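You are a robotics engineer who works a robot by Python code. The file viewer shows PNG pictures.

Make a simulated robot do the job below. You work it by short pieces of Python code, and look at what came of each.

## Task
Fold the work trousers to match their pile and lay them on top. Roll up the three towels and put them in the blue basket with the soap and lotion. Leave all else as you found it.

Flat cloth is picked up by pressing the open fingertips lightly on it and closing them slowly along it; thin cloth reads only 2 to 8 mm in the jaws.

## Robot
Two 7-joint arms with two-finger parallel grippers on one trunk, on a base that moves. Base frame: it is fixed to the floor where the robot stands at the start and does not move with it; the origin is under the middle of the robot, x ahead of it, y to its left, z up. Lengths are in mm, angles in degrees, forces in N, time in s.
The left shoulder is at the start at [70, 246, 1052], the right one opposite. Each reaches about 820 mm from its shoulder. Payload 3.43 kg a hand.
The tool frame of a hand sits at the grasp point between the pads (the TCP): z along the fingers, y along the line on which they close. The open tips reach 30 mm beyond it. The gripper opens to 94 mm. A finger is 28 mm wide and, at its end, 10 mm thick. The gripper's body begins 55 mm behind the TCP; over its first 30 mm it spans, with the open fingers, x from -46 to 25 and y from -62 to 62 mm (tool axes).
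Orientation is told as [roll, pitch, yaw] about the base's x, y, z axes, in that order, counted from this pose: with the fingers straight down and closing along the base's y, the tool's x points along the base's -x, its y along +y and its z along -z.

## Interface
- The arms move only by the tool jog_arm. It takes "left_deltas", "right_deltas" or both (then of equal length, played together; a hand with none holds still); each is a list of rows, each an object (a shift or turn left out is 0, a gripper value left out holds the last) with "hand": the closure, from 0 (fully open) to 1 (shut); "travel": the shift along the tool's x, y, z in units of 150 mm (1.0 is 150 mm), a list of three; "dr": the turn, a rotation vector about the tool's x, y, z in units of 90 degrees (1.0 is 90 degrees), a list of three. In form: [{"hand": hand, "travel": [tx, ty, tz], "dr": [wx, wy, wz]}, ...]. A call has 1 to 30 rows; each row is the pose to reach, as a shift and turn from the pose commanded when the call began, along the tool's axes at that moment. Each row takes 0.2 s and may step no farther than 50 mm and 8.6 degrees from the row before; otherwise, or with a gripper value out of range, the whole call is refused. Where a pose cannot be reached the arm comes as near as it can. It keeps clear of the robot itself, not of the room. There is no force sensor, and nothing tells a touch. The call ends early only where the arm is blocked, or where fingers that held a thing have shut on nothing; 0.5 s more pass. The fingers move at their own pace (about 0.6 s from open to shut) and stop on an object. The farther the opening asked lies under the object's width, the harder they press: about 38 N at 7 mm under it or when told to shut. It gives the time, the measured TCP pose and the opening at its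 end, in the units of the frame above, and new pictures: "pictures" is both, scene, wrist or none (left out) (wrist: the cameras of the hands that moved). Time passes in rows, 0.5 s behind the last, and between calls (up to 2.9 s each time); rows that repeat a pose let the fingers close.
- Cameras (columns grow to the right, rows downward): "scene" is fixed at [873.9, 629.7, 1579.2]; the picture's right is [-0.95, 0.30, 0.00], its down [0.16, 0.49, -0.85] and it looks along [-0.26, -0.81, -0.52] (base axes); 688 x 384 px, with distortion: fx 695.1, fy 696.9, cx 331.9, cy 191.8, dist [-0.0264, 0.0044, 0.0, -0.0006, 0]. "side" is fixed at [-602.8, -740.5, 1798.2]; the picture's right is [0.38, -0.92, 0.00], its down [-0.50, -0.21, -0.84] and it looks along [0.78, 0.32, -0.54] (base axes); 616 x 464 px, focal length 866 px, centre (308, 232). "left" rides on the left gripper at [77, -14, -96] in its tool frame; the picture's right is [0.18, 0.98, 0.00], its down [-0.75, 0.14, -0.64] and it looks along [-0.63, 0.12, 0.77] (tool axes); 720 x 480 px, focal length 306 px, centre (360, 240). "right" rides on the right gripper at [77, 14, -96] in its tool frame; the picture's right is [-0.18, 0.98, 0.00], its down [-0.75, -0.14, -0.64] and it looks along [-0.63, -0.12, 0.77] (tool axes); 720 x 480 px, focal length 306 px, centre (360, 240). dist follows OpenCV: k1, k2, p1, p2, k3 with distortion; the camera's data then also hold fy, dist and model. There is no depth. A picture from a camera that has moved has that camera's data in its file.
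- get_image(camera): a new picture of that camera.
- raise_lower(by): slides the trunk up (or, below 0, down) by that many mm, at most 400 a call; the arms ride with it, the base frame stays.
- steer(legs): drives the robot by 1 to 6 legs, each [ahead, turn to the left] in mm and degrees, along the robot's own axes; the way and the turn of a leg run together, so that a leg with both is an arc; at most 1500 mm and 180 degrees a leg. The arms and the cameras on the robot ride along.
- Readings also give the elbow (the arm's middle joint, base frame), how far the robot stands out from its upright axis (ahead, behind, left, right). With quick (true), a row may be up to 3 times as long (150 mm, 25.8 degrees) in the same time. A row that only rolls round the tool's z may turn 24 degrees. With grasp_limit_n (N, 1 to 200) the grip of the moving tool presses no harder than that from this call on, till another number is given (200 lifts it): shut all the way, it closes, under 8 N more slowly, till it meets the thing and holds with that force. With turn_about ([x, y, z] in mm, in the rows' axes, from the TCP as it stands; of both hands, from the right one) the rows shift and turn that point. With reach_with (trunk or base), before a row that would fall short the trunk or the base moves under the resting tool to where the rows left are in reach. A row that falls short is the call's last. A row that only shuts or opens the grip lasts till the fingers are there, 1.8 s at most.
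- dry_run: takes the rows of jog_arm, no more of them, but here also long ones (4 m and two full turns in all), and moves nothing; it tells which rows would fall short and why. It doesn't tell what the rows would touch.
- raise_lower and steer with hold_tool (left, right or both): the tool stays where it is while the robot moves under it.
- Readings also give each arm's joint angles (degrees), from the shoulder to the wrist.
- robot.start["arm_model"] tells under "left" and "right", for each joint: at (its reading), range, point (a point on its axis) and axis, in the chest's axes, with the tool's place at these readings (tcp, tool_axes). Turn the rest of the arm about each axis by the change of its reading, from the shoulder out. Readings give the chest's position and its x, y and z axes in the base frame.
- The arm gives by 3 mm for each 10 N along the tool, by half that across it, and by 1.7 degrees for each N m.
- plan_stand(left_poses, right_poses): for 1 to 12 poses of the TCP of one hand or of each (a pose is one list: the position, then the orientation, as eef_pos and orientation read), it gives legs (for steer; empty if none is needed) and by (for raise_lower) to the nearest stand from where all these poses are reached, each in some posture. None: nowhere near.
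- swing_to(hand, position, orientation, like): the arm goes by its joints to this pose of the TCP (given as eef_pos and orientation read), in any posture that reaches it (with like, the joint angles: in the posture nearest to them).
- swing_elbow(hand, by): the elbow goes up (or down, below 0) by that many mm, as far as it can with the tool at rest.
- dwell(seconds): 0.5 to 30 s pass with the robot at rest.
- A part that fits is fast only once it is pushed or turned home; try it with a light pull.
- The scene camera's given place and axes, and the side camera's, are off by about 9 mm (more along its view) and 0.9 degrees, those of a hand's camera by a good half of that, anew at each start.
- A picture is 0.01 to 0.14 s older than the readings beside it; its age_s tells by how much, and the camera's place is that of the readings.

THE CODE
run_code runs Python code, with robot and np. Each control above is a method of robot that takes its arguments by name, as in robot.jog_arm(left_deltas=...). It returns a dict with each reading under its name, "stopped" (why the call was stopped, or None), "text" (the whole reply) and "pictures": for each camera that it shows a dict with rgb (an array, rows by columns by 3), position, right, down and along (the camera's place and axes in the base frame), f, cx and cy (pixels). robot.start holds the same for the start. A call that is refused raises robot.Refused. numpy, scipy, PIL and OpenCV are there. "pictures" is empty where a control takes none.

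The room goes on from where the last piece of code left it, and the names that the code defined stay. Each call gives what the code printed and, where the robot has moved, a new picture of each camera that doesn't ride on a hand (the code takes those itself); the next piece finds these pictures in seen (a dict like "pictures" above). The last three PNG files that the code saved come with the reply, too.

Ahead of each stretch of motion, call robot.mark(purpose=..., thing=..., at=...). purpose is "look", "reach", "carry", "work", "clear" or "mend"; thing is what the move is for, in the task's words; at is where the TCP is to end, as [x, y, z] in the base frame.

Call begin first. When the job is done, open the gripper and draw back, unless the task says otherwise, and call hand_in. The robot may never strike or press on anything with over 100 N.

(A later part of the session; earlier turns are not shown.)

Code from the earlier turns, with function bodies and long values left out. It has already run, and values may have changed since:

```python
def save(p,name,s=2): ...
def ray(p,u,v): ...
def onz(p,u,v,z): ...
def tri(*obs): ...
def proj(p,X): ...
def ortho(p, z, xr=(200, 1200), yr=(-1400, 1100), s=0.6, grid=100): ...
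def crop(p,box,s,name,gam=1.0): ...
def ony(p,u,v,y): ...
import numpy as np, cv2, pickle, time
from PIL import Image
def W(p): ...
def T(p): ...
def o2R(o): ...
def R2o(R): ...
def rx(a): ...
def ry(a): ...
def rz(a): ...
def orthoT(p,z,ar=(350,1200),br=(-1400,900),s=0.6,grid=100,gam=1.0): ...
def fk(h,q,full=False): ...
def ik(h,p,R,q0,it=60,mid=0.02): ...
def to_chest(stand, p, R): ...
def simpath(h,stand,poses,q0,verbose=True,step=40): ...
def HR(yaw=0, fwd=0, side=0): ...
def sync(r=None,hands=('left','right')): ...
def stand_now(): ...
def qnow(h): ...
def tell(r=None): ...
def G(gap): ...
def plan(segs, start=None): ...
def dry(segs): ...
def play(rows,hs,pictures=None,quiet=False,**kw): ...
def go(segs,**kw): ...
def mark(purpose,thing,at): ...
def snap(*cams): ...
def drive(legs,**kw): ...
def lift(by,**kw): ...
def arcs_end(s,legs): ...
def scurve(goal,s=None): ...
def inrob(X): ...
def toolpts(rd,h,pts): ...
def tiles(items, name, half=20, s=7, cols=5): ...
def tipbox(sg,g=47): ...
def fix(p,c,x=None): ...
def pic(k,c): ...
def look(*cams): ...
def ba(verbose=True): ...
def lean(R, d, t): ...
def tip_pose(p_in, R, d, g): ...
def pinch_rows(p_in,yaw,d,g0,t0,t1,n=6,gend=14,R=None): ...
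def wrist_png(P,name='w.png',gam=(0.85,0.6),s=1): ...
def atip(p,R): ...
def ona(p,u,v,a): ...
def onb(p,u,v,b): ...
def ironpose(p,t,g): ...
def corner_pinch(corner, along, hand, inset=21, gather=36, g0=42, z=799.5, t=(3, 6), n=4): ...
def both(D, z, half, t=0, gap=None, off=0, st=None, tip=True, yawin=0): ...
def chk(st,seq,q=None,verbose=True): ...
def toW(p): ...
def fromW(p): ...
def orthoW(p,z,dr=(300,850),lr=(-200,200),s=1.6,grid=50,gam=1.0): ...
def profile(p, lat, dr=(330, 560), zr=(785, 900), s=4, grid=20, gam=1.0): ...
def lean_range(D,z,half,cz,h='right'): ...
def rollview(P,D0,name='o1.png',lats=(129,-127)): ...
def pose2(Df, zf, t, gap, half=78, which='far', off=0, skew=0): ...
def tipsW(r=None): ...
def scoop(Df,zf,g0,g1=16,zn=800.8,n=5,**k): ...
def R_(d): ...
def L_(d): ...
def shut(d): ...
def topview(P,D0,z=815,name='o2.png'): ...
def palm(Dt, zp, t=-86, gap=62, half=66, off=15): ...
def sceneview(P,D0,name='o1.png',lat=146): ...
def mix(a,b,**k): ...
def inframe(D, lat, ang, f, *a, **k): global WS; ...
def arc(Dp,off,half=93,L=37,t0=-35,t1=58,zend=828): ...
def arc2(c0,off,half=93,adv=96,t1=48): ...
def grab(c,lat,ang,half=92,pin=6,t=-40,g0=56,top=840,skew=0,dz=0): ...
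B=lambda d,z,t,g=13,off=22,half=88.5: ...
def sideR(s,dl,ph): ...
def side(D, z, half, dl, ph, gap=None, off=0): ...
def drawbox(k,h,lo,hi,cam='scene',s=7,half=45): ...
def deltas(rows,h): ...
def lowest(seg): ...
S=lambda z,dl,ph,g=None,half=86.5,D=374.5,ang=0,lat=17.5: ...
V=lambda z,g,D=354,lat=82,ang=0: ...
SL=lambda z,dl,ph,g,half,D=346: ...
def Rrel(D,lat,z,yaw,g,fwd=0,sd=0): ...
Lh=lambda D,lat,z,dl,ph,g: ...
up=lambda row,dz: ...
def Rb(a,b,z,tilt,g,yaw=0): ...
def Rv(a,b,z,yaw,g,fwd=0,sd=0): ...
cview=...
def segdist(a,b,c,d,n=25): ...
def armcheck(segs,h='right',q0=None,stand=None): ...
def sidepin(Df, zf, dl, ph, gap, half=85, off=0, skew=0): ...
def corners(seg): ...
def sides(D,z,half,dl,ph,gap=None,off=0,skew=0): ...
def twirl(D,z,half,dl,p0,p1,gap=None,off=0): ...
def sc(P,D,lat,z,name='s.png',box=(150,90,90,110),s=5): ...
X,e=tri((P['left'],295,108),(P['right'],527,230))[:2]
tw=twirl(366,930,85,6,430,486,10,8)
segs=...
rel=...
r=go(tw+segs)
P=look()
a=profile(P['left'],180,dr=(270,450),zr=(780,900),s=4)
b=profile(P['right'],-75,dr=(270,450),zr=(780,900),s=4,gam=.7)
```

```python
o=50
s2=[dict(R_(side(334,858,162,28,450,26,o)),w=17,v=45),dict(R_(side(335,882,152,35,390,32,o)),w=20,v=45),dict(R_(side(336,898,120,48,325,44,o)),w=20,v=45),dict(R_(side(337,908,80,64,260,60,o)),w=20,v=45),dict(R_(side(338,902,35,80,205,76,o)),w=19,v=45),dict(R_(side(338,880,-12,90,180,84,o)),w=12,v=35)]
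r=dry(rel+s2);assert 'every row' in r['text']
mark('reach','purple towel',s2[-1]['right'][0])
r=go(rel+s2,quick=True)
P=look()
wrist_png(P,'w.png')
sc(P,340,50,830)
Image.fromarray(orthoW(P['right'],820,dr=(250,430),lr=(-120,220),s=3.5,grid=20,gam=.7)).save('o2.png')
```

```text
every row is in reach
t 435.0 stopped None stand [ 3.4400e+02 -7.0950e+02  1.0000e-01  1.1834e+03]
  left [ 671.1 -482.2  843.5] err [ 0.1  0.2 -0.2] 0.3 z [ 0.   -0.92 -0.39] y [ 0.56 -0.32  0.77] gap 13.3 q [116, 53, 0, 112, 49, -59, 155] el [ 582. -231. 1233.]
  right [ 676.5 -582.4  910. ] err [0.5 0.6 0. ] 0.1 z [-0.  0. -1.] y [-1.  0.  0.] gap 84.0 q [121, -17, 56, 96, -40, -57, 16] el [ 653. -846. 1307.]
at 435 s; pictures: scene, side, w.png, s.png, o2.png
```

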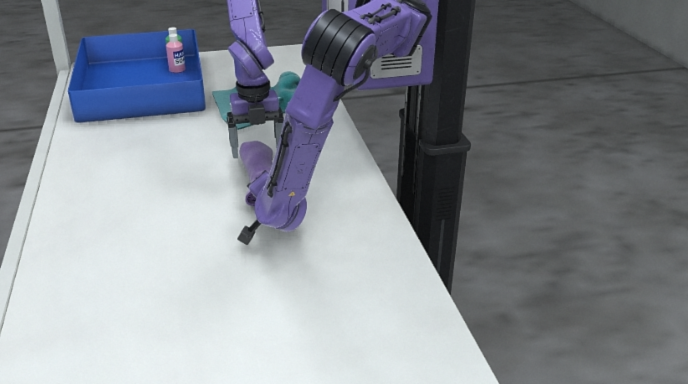

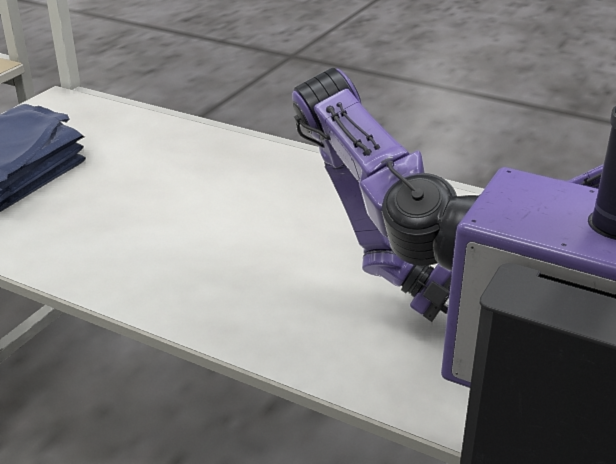

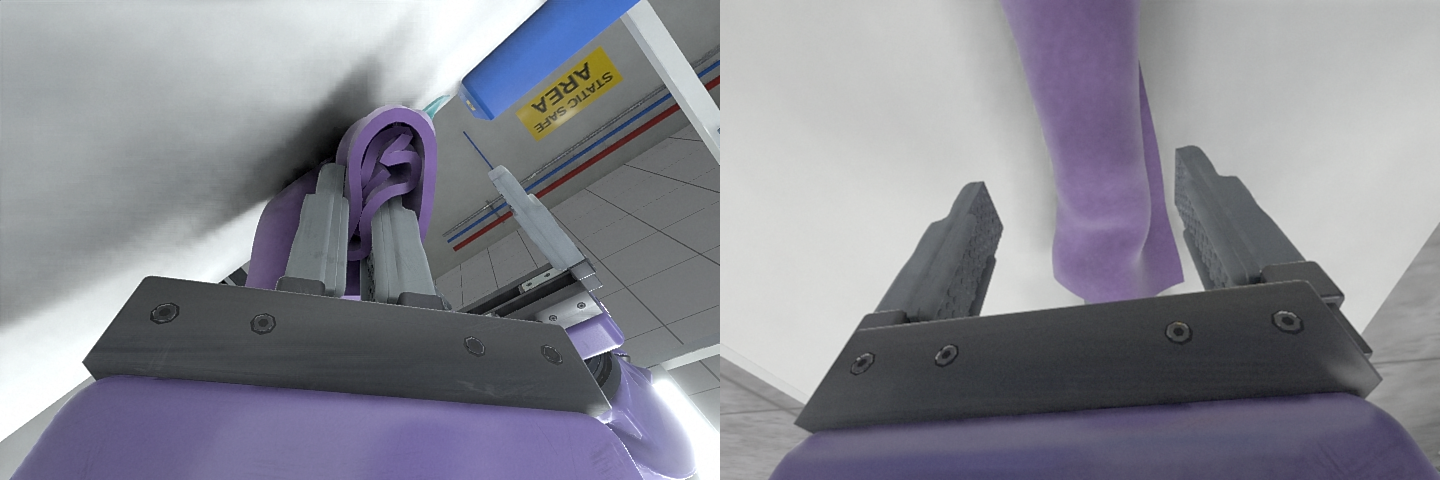

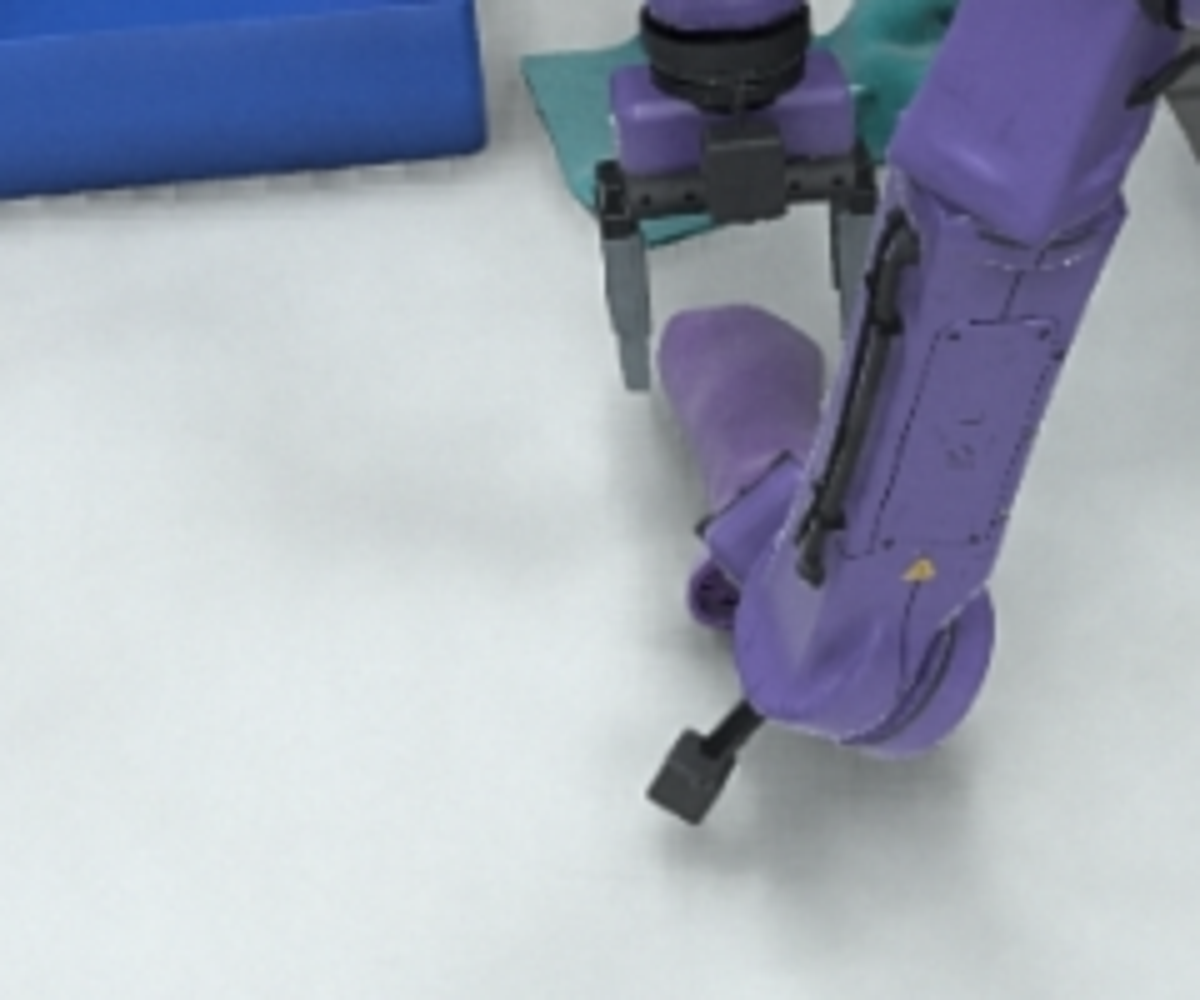

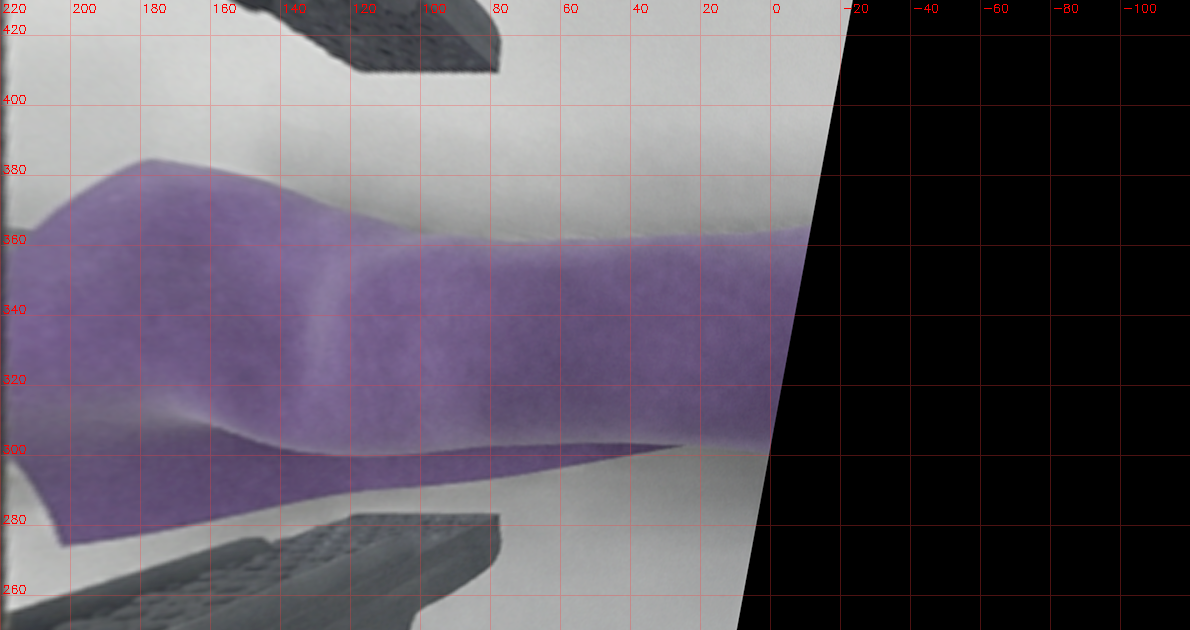

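```python
Rg=lambda D,z,g:dict(right=Rrel(D,56,z,90,g))
gs=[dict(Rg(330,830,84),v=26),dict(Rg(329,806,84),v=12),Rg(329,806,68),Rg(330,807,54),Rg(331,811,42),Rg(332,816,31),Rg(332,820,20)]
rel=[dict(L_(side(333,834,85,23,484,24,50)),n=2),dict(L_(side(333,834,112,23,484,24,50)),v=14),dict(L_(side(333,836,175,24,484,24,50)),v=24)]
r=dry(gs+rel);assert 'every row' in r['text']
mark('reach','purple towel',gs[-1]['right'][0])
r=go(gs)
print(r['right_finger_gap'])
assert r['right_finger_gap']>17
mark('clear','purple towel',rel[-1]['left'][0])
r=go(rel)
P=look()
wrist_png(P,'w.png')
sc(P,340,50,830)
a=profile(P['left'],180,dr=(250,430),zr=(780,900),s=4)
Image.fromarray(a).save('o1.png')
```

```text
every row is in reach
t 438.4 stopped None stand [ 3.4390e+02 -7.0950e+02  1.0000e-01  1.1835e+03]
  left [ 670.9 -482.9  843.8] err [-0.1 -0.5  0.1] 0.4 z [ 0.   -0.92 -0.39] y [ 0.56 -0.32  0.77] gap 13.4 q [116, 53, 0, 112, 49, -59, 155] el [ 582. -231. 1233.]
  right [ 670.  -588.1  849.8] err [ 0.   0.9 -0.2] 0.2 z [-0. -0. -1.] y [-1.  0.  0.] gap 21.9 q [105, -15, 56, 94, -58, -61, 25] el [ 682. -858. 1239.]
21.9
t 440.4 stopped None stand [ 3.4380e+02 -7.0940e+02  1.0000e-01  1.1835e+03]
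  left [ 670.8 -392.1  847.5] err [-0.2  0.5 -0.7] 0.4 z [ 0.   -0.92 -0.4 ] y [ 0.56 -0.33  0.76] gap 23.4 q [122, 56, -11, 102, 47, -74, 163] el [ 562. -220. 1242.]
  right [ 670.3 -589.1  849.9] err [ 0.3 -0.1 -0.1] 0.1 z [-0.  0. -1.] y [-1.  0.  0.] gap 21.8 q [105, -15, 56, 94, -58, -61, 25] el [ 683. -859. 1240.]
at 440 s; pictures: scene, side, w.png, s.png, o1.png
```

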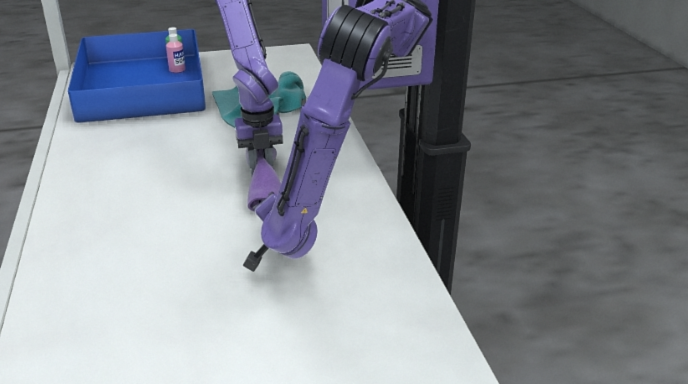

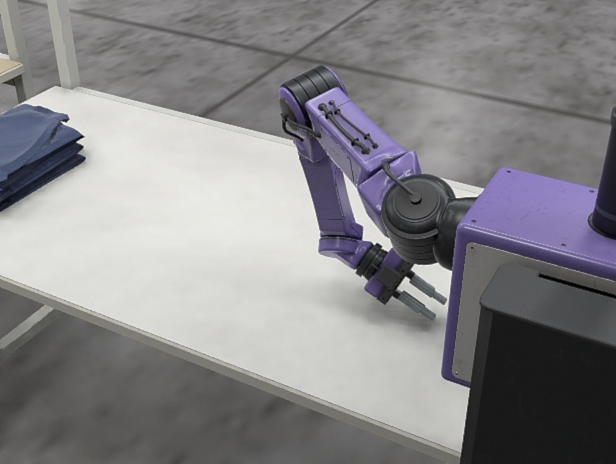

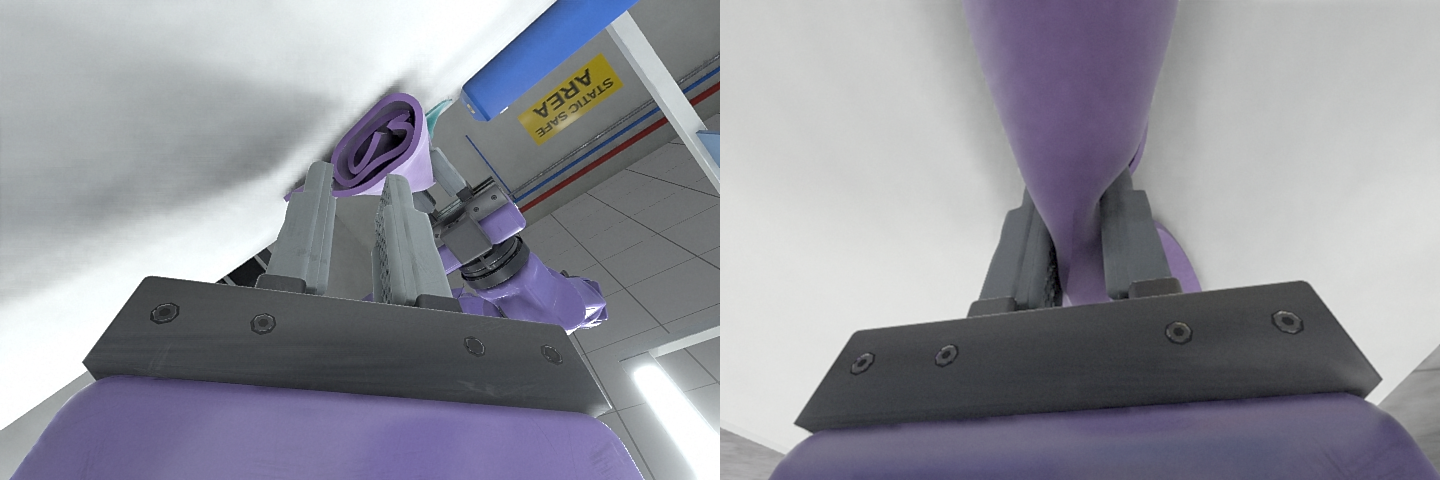

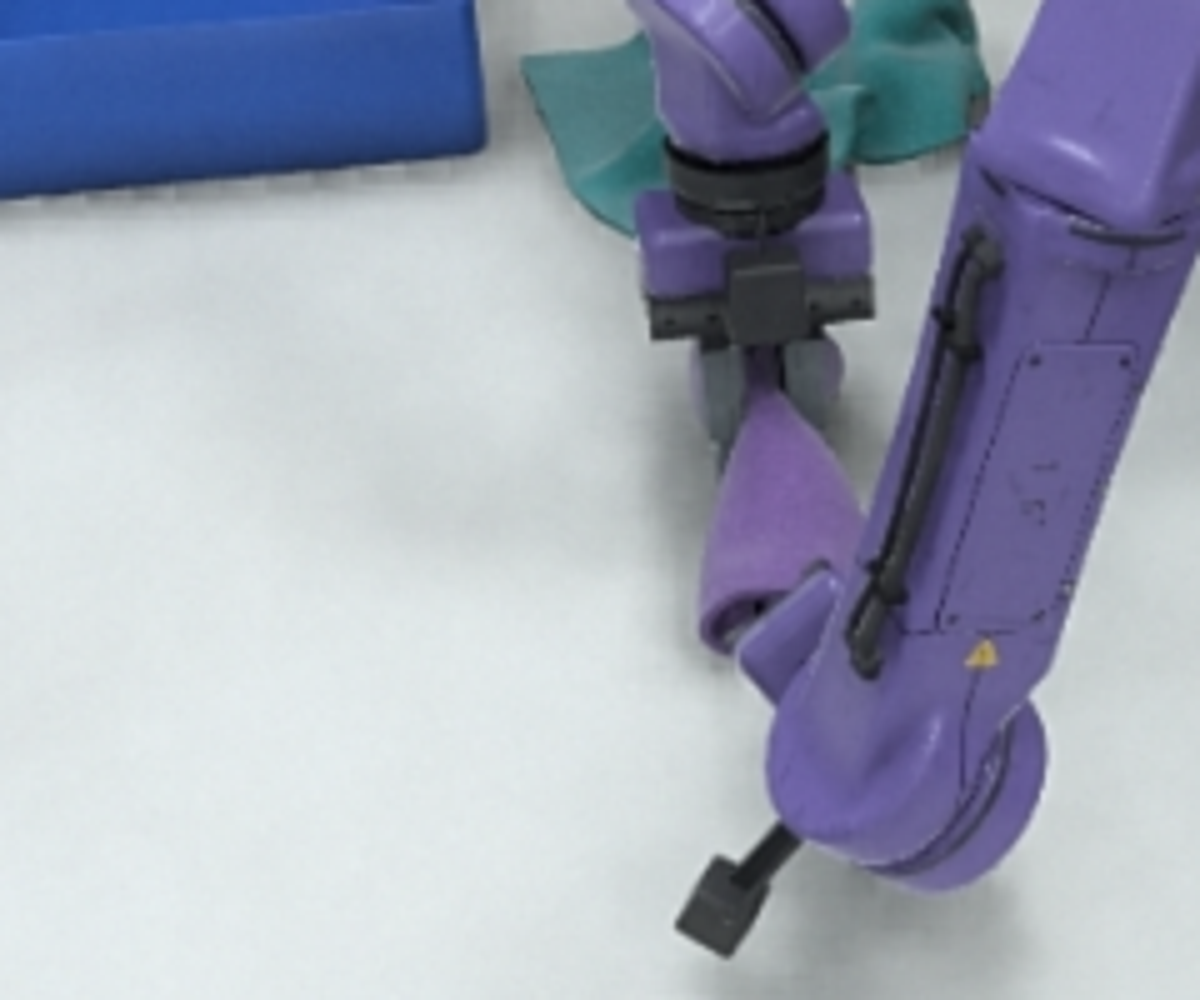

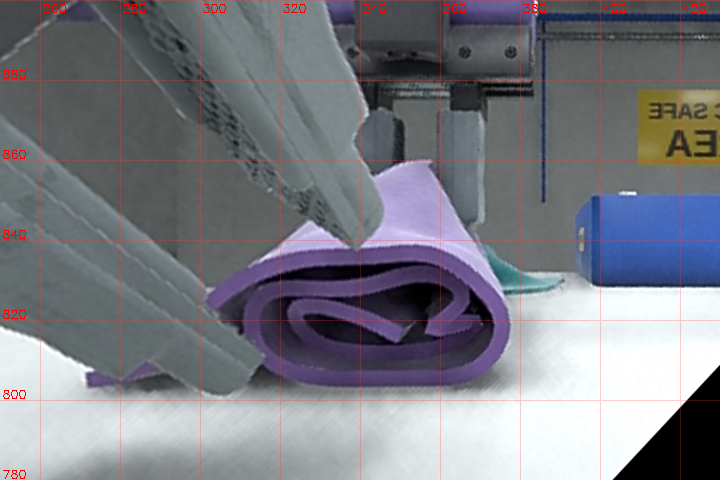

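```python
o=50
Ls=[side(334,862,180,28,450,28,o),side(336,890,180,35,390,32,o),side(340,920,165,48,325,36,o),side(345,945,130,64,260,39,o),side(350,955,80,80,205,39,o),side(352,955,20,90,180,39,o)]
Rs=[Rv(671,-591,865,90,20),Rv(685,-630,945,85,20),Rv(745,-760,995,65,20),Rv(835,-920,1005,38,20),Rv(900,-1060,1000,15,20),Rv(934,-1165,975,0,20)]
segs=[dict(left=l['left'],right=r_,w=19,v=44) for l,r_ in zip(Ls,Rs)]
segs[0]['v']=23;segs[1]['v']=33;segs[-1]['v']=30
r=dry(segs);assert 'every row' in r['text']
mark('carry','purple towel',Rv(934,-1142,824,0,20)[0])
r=go(segs,quick=True)
P=look()
wrist_png(P,'w.png')
Image.fromarray(P['scene']['rgb']).crop((20,0,340,180)).resize((1280,720),Image.BICUBIC).save('s.png')
Image.fromarray(orthoT(P['right'],825,ar=(760,1120),br=(-1420,-980),s=2.2,grid=50,gam=.7)).save('o2.png')
```

```text
every row is in reach
t 445.6 stopped None stand [ 3.434e+02 -7.094e+02  1.000e-01  1.183e+03]
  left [ 689.3 -575.   984.7] err [-0.7 -0.  -0.3] 0.2 z [ 0.  0. -1.] y [ 1. -0.  0.] gap 39.4 q [155, 14, 28, 135, -31, -43, -22] el [ 555. -404. 1430.]
  right [  933.6 -1165.1  1005.1] err [-0.4 -0.1  0.1] 0.3 z [ 0.  0. -1.] y [-0.  1.  0.] gap 21.3 q [121, 47, 36, 64, -31, -88, 28] el [  606. -1156.  1272.]
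at 446 s; pictures: scene, side, w.png, s.png, o2.png
```

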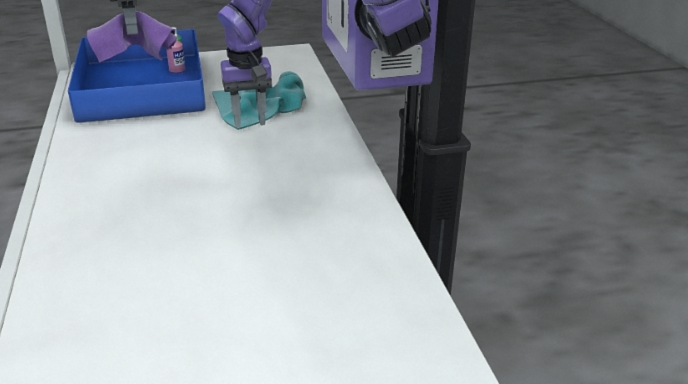

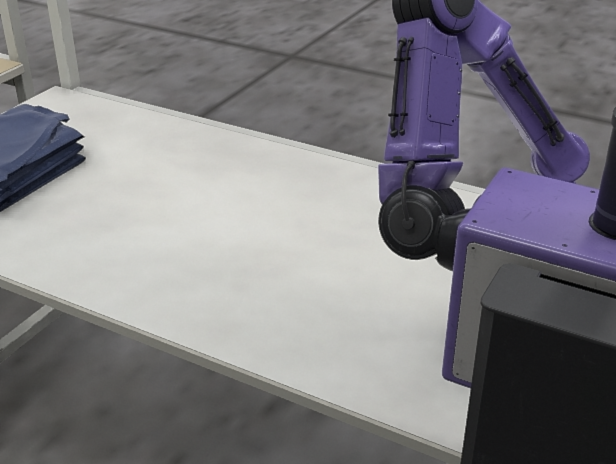

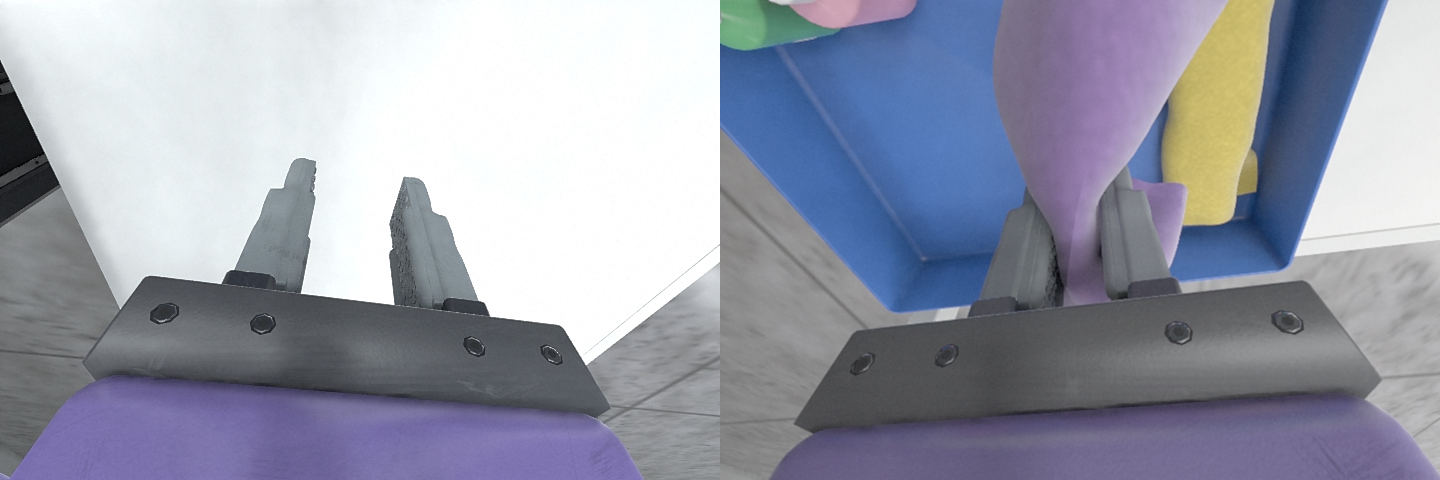

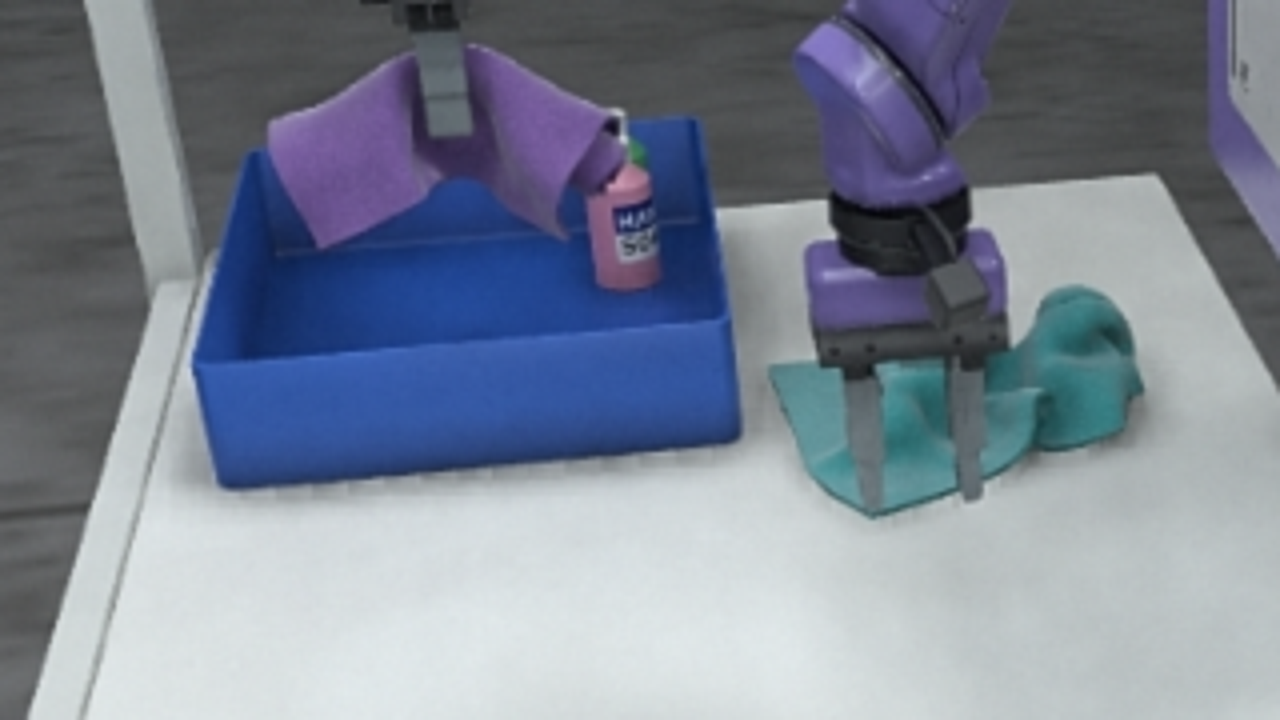

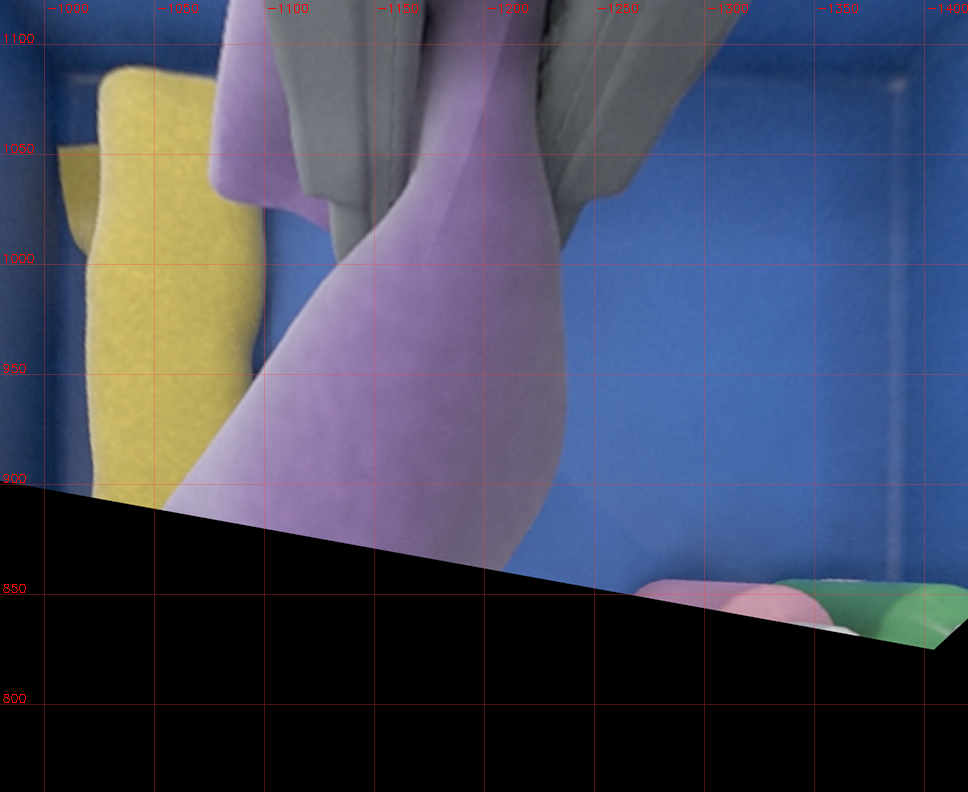

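```python
print(onb(P['scene'],100,61,-1120).round(0),onb(P['scene'],161,60,-1120).round(0),onb(P['scene'],87,31,-1140).round(0),onb(P['scene'],176,35,-1165).round(0))
Rr=lambda *a,**k:dict(right=Rv(*a),**k)
segs=[Rr(934,-1200,915,0,20,v=35),Rr(934,-1208,876,0,20,v=20),Rr(934,-1180,858,0,20,v=17),Rr(934,-1146,844,0,20,v=18),Rr(934,-1137,834,0,20,v=14),Rr(934,-1137,820,0,20,v=10)]
r=dry(segs);assert 'every row' in r['text']
r=go(segs)
P=look()
wrist_png({'right':P['right']},'w.png',gam=(0.85,0.6))
Image.fromarray(P['scene']['rgb']).crop((20,0,340,180)).resize((1280,720),Image.BICUBIC).save('s.png')
```

```text
[ 1030. -1120.   916.] [  871. -1120.   905.] [ 1051. -1140.   993.] [  824. -1165.   956.]
every row is in reach
t 450.0 stopped None stand [ 3.4340e+02 -7.0970e+02  1.0000e-01  1.1835e+03]
  left [ 689.3 -575.1  984.8] err [-0.7 -0.1 -0.2] 0.1 z [ 0.  0. -1.] y [ 1. -0.  0.] gap 39.4 q [155, 14, 28, 135, -31, -42, -22] el [ 555. -404. 1431.]
  right [  934.3 -1136.9   851. ] err [0.3 0.1 1. ] 0.1 z [ 0. -0. -1.] y [-0.  1. -0.] gap 21.4 q [102, 41, 35, 61, -36, -66, 22] el [  644. -1133.  1209.]
at 450 s; pictures: scene, side, w.png, s.png
```

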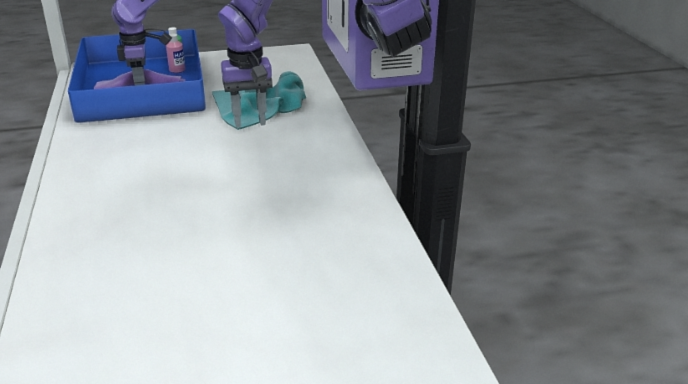

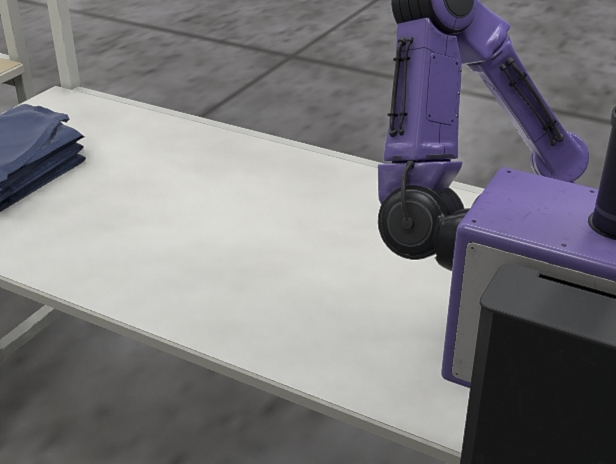

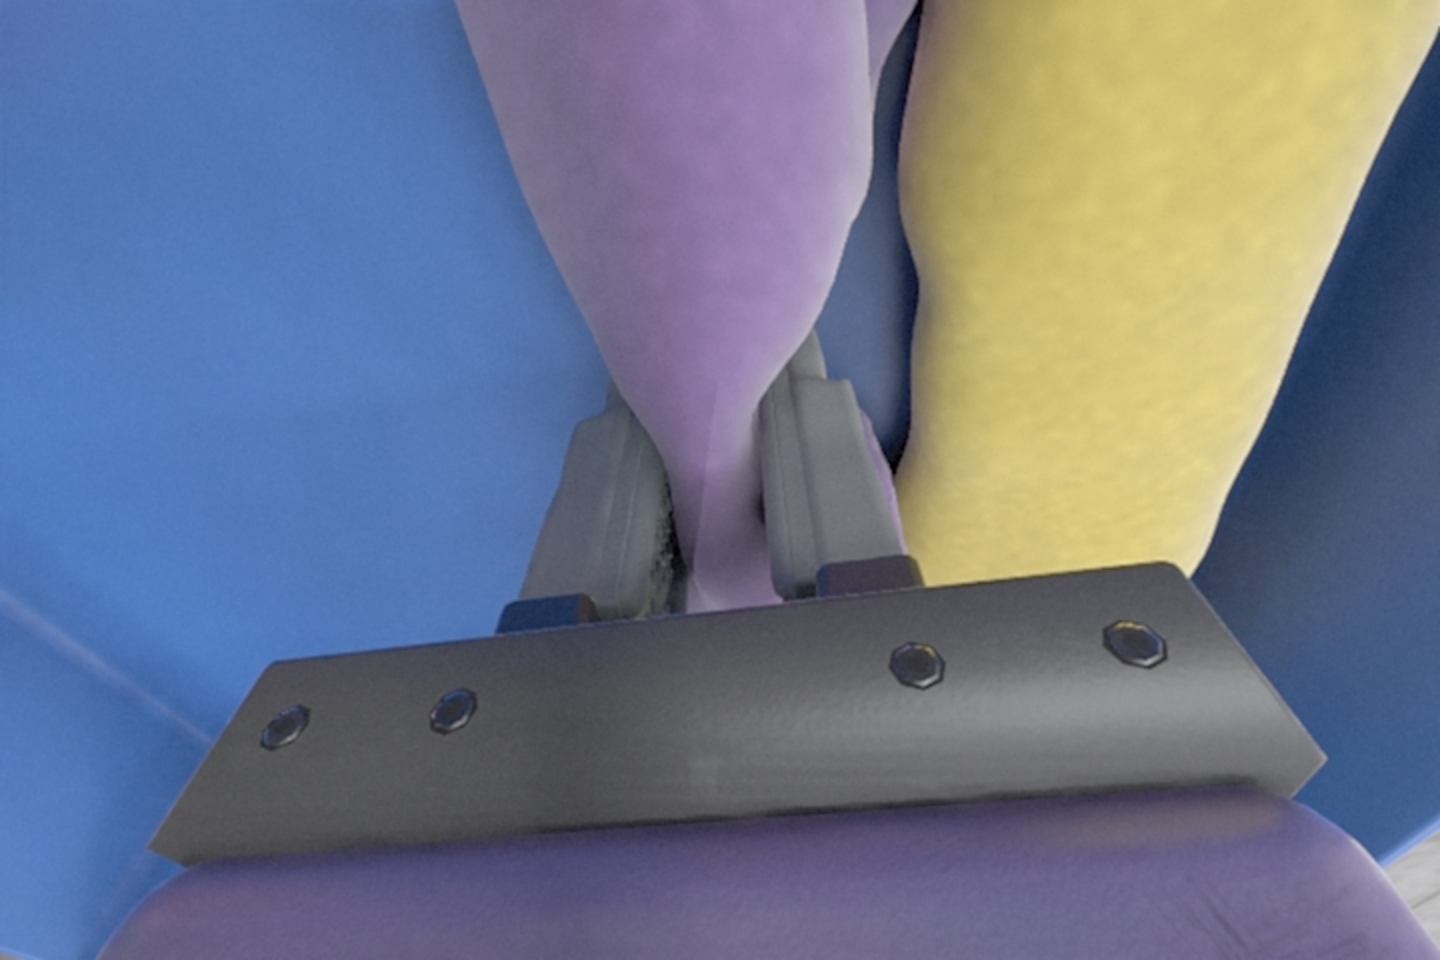

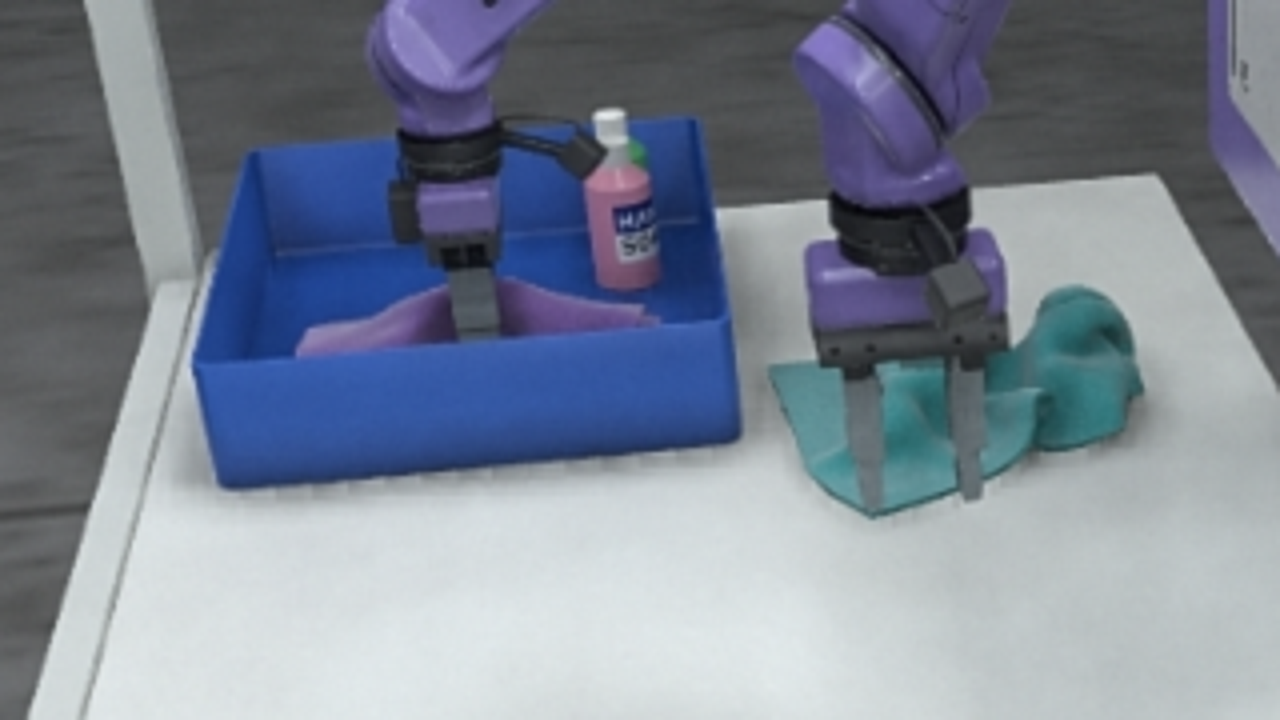

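```python
rows,d_,yaw=corner_pinch((694,-861),(0.19,-0.98),'left',inset=20,gather=33,g0=39)
print(yaw,d_)
hov=up(rows[0],70)
segs=[Rr(934,-1141,819,0,42),Rr(934,-1145,819,0,62),Rr(934,-1145,845,0,64,v=14),
      dict(right=Rv(925,-1143,925,0,60),left=Rv(688,-680,940,-87,39),v=30),dict(right=Rv(860,-1135,990,12,45),left=(hov[0]+[0,45,25],hov[1],39),v=35)]
r=dry(segs+[dict(left=hov),dict(left=rows[0]),dict(left=rows[-1])])
simpath('left',stand_now(),[(s['left'][0],s['left'][1]) for s in segs if 'left' in s]+[hov[:2],rows[0][:2]],qnow('left'))
```

```text
-79.02775976218835 [0.98171952 0.19033338]
every row is in reach
left [ 688. -680.  970.] worst 0.0 end 0.0 0.0 [145.   2.  43. 123. -29. -44.  -5.] elbow [ 596. -475. 1410.]
left [ 686. -838.  923.] worst 0.1 end 0.0 0.0 [123. -18.  54.  93. -31. -57.  18.] elbow [ 647. -573. 1316.]
left [ 686. -883.  898.] worst 0.1 end 0.0 0.0 [111. -22.  58.  81. -38. -65.  25.] elbow [ 660. -596. 1262.]
left [ 686. -883.  828.] worst 0.1 end 0.1 0.0 [ 96. -22.  56.  75. -52. -66.  28.] elbow [ 672. -595. 1193.]
at 450 s; pictures: scene, side
```

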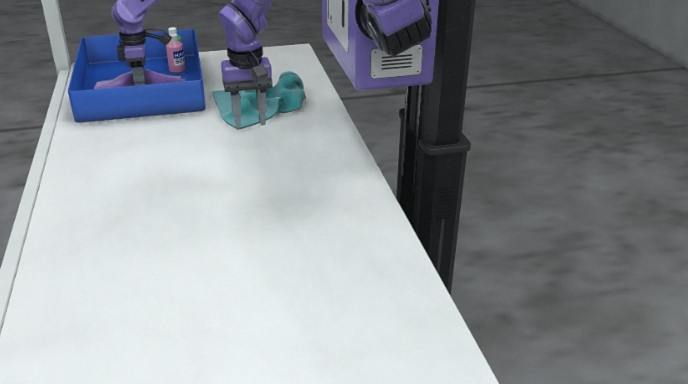

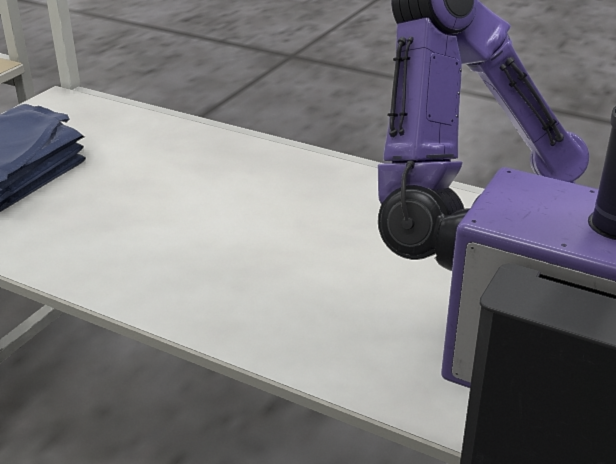

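```python
segs[-1]['left']=(hov[0]+[0,8,0],hov[1],39)
mark('clear','purple towel',segs[-1]['right'][0])
r=go(segs)
P=look()
wrist_png(P,'w.png')
Image.fromarray(orthoT(P['right'],825,ar=(760,1120),br=(-1420,-980),s=2.2,grid=50,gam=.7)).save('o2.png')
Image.fromarray(cview(P['left'],(694,-861),rows,0.85)).save('o1.png')
```

```text
t 454.4 stopped None stand [ 3.4380e+02 -7.1020e+02  1.0000e-01  1.1839e+03]
  left [ 686.2 -875.4  897.8] err [ 0.1 -0.5 -0.6] 0.2 z [-0.05 -0.01 -1.  ] y [ 0.98  0.19 -0.05] gap 39.4 q [112, -22, 57, 83, -38, -64, 24] el [ 661. -592. 1268.]
  right [  860.2 -1135.1  1019.2] err [ 0.2 -0.1 -0.8] 0.2 z [-0.  0. -1.] y [-0.21  0.98  0.  ] gap 44.2 q [139, 59, 28, 91, -40, -88, 29] el [  540. -1196.  1289.]
at 454 s; pictures: scene, side, w.png, o2.png, o1.png
```

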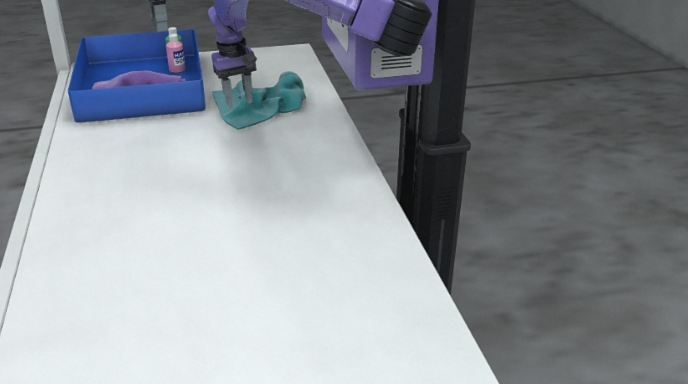

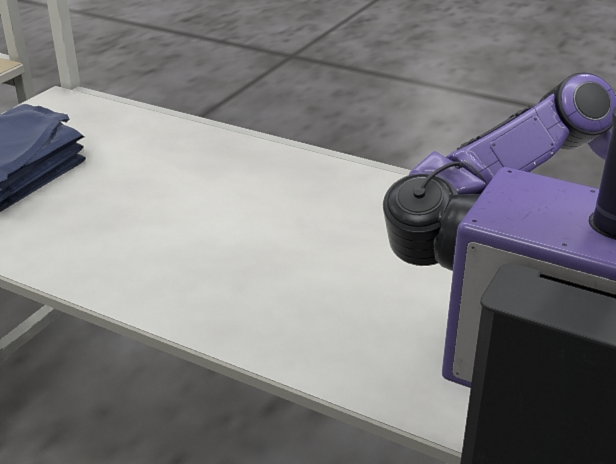

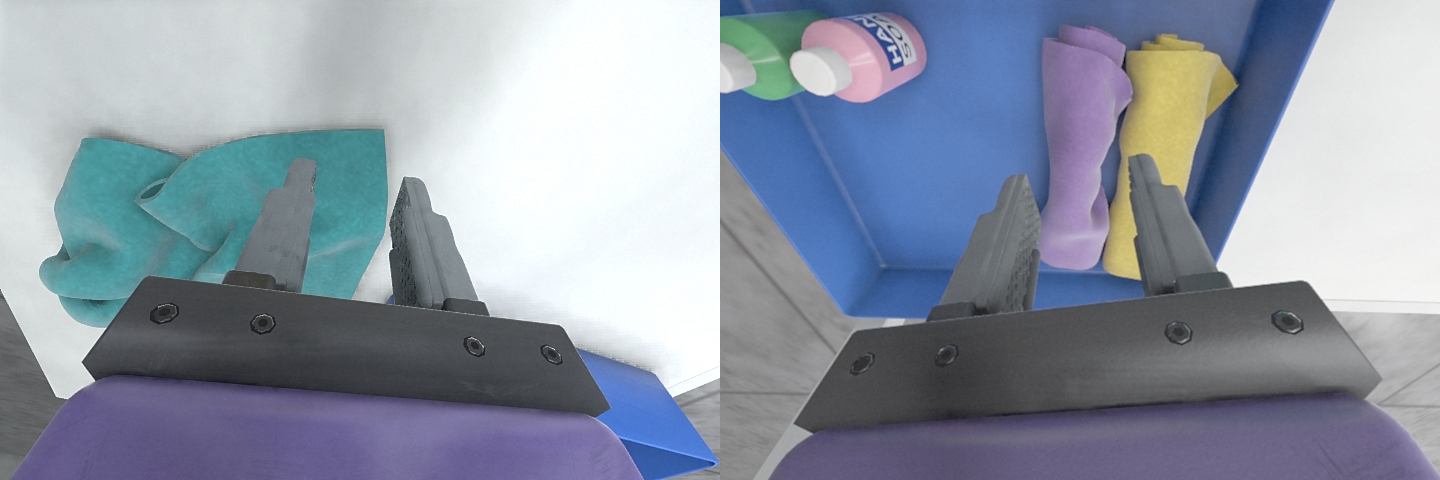

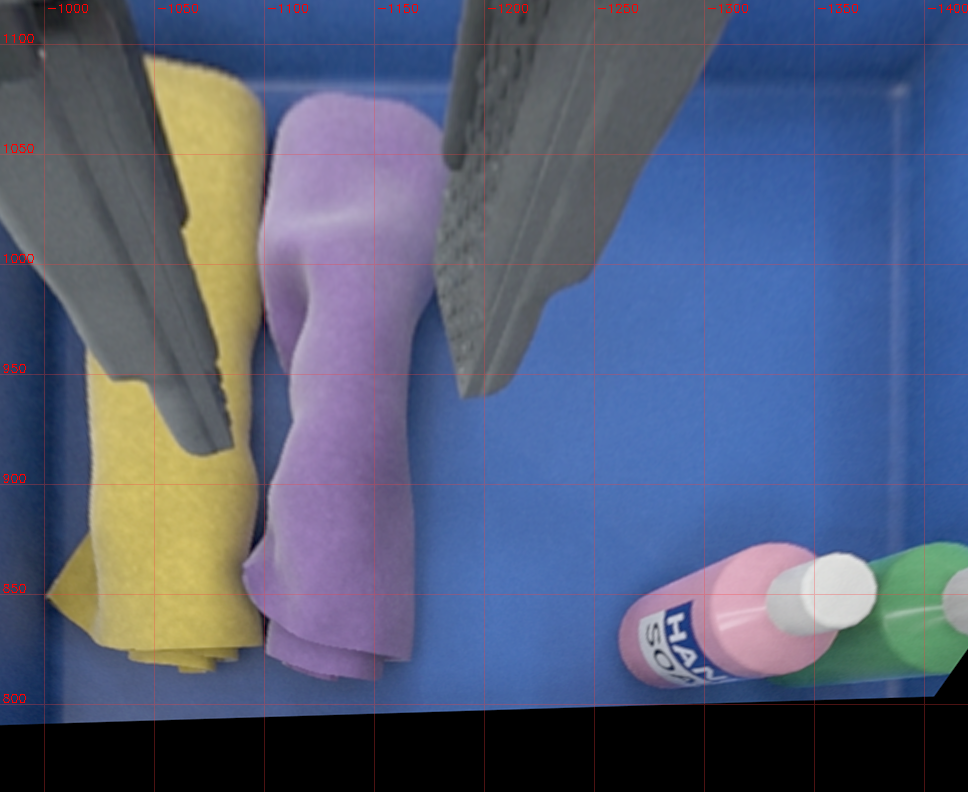

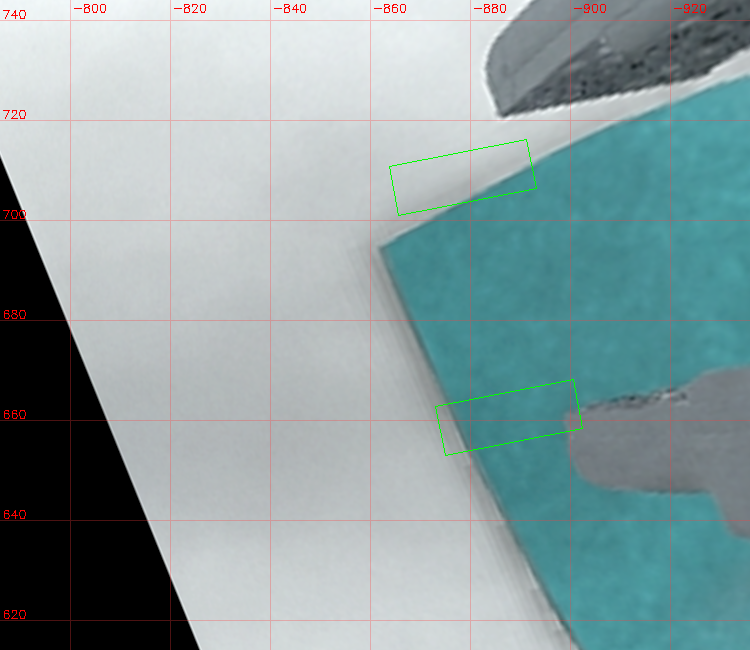

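```python
rows,d_,yaw=corner_pinch((695,-862),(0.46,-0.89),'left',inset=20,gather=33,g0=39)
Image.fromarray(cview(P['left'],(694,-861),rows,0.85)).save('o1.png')
segs=[dict(left=up(rows[0],14),v=28),dict(left=rows[0],v=7)]+[dict(left=x) for x in rows[1:]]
r=dry(segs);assert 'every row' in r['text']
mark('reach','teal towel',rows[-1][0])
r=go(segs)
P=look()
wrist_png(P,'w.png')
```

```text
every row is in reach
t 457.0 stopped None stand [ 3.4330e+02 -7.0950e+02  1.0000e-01  1.1829e+03]
  left [ 683.6 -891.2  832.3] err [ 1.5 -0.   3.5] 0.3 z [-0.09 -0.05 -0.99] y [ 0.88  0.46 -0.11] gap 6.2 q [90, -19, 62, 75, -56, -71, 46] el [ 679. -581. 1169.]
  right [  860.  -1134.9  1019.9] err [ 0.   0.1 -0.1] 0.2 z [ 0.  0. -1.] y [-0.21  0.98  0.  ] gap 44.2 q [139, 59, 28, 91, -40, -88, 29] el [  540. -1196.  1289.]
at 457 s; pictures: scene, side, o1.png, w.png
```

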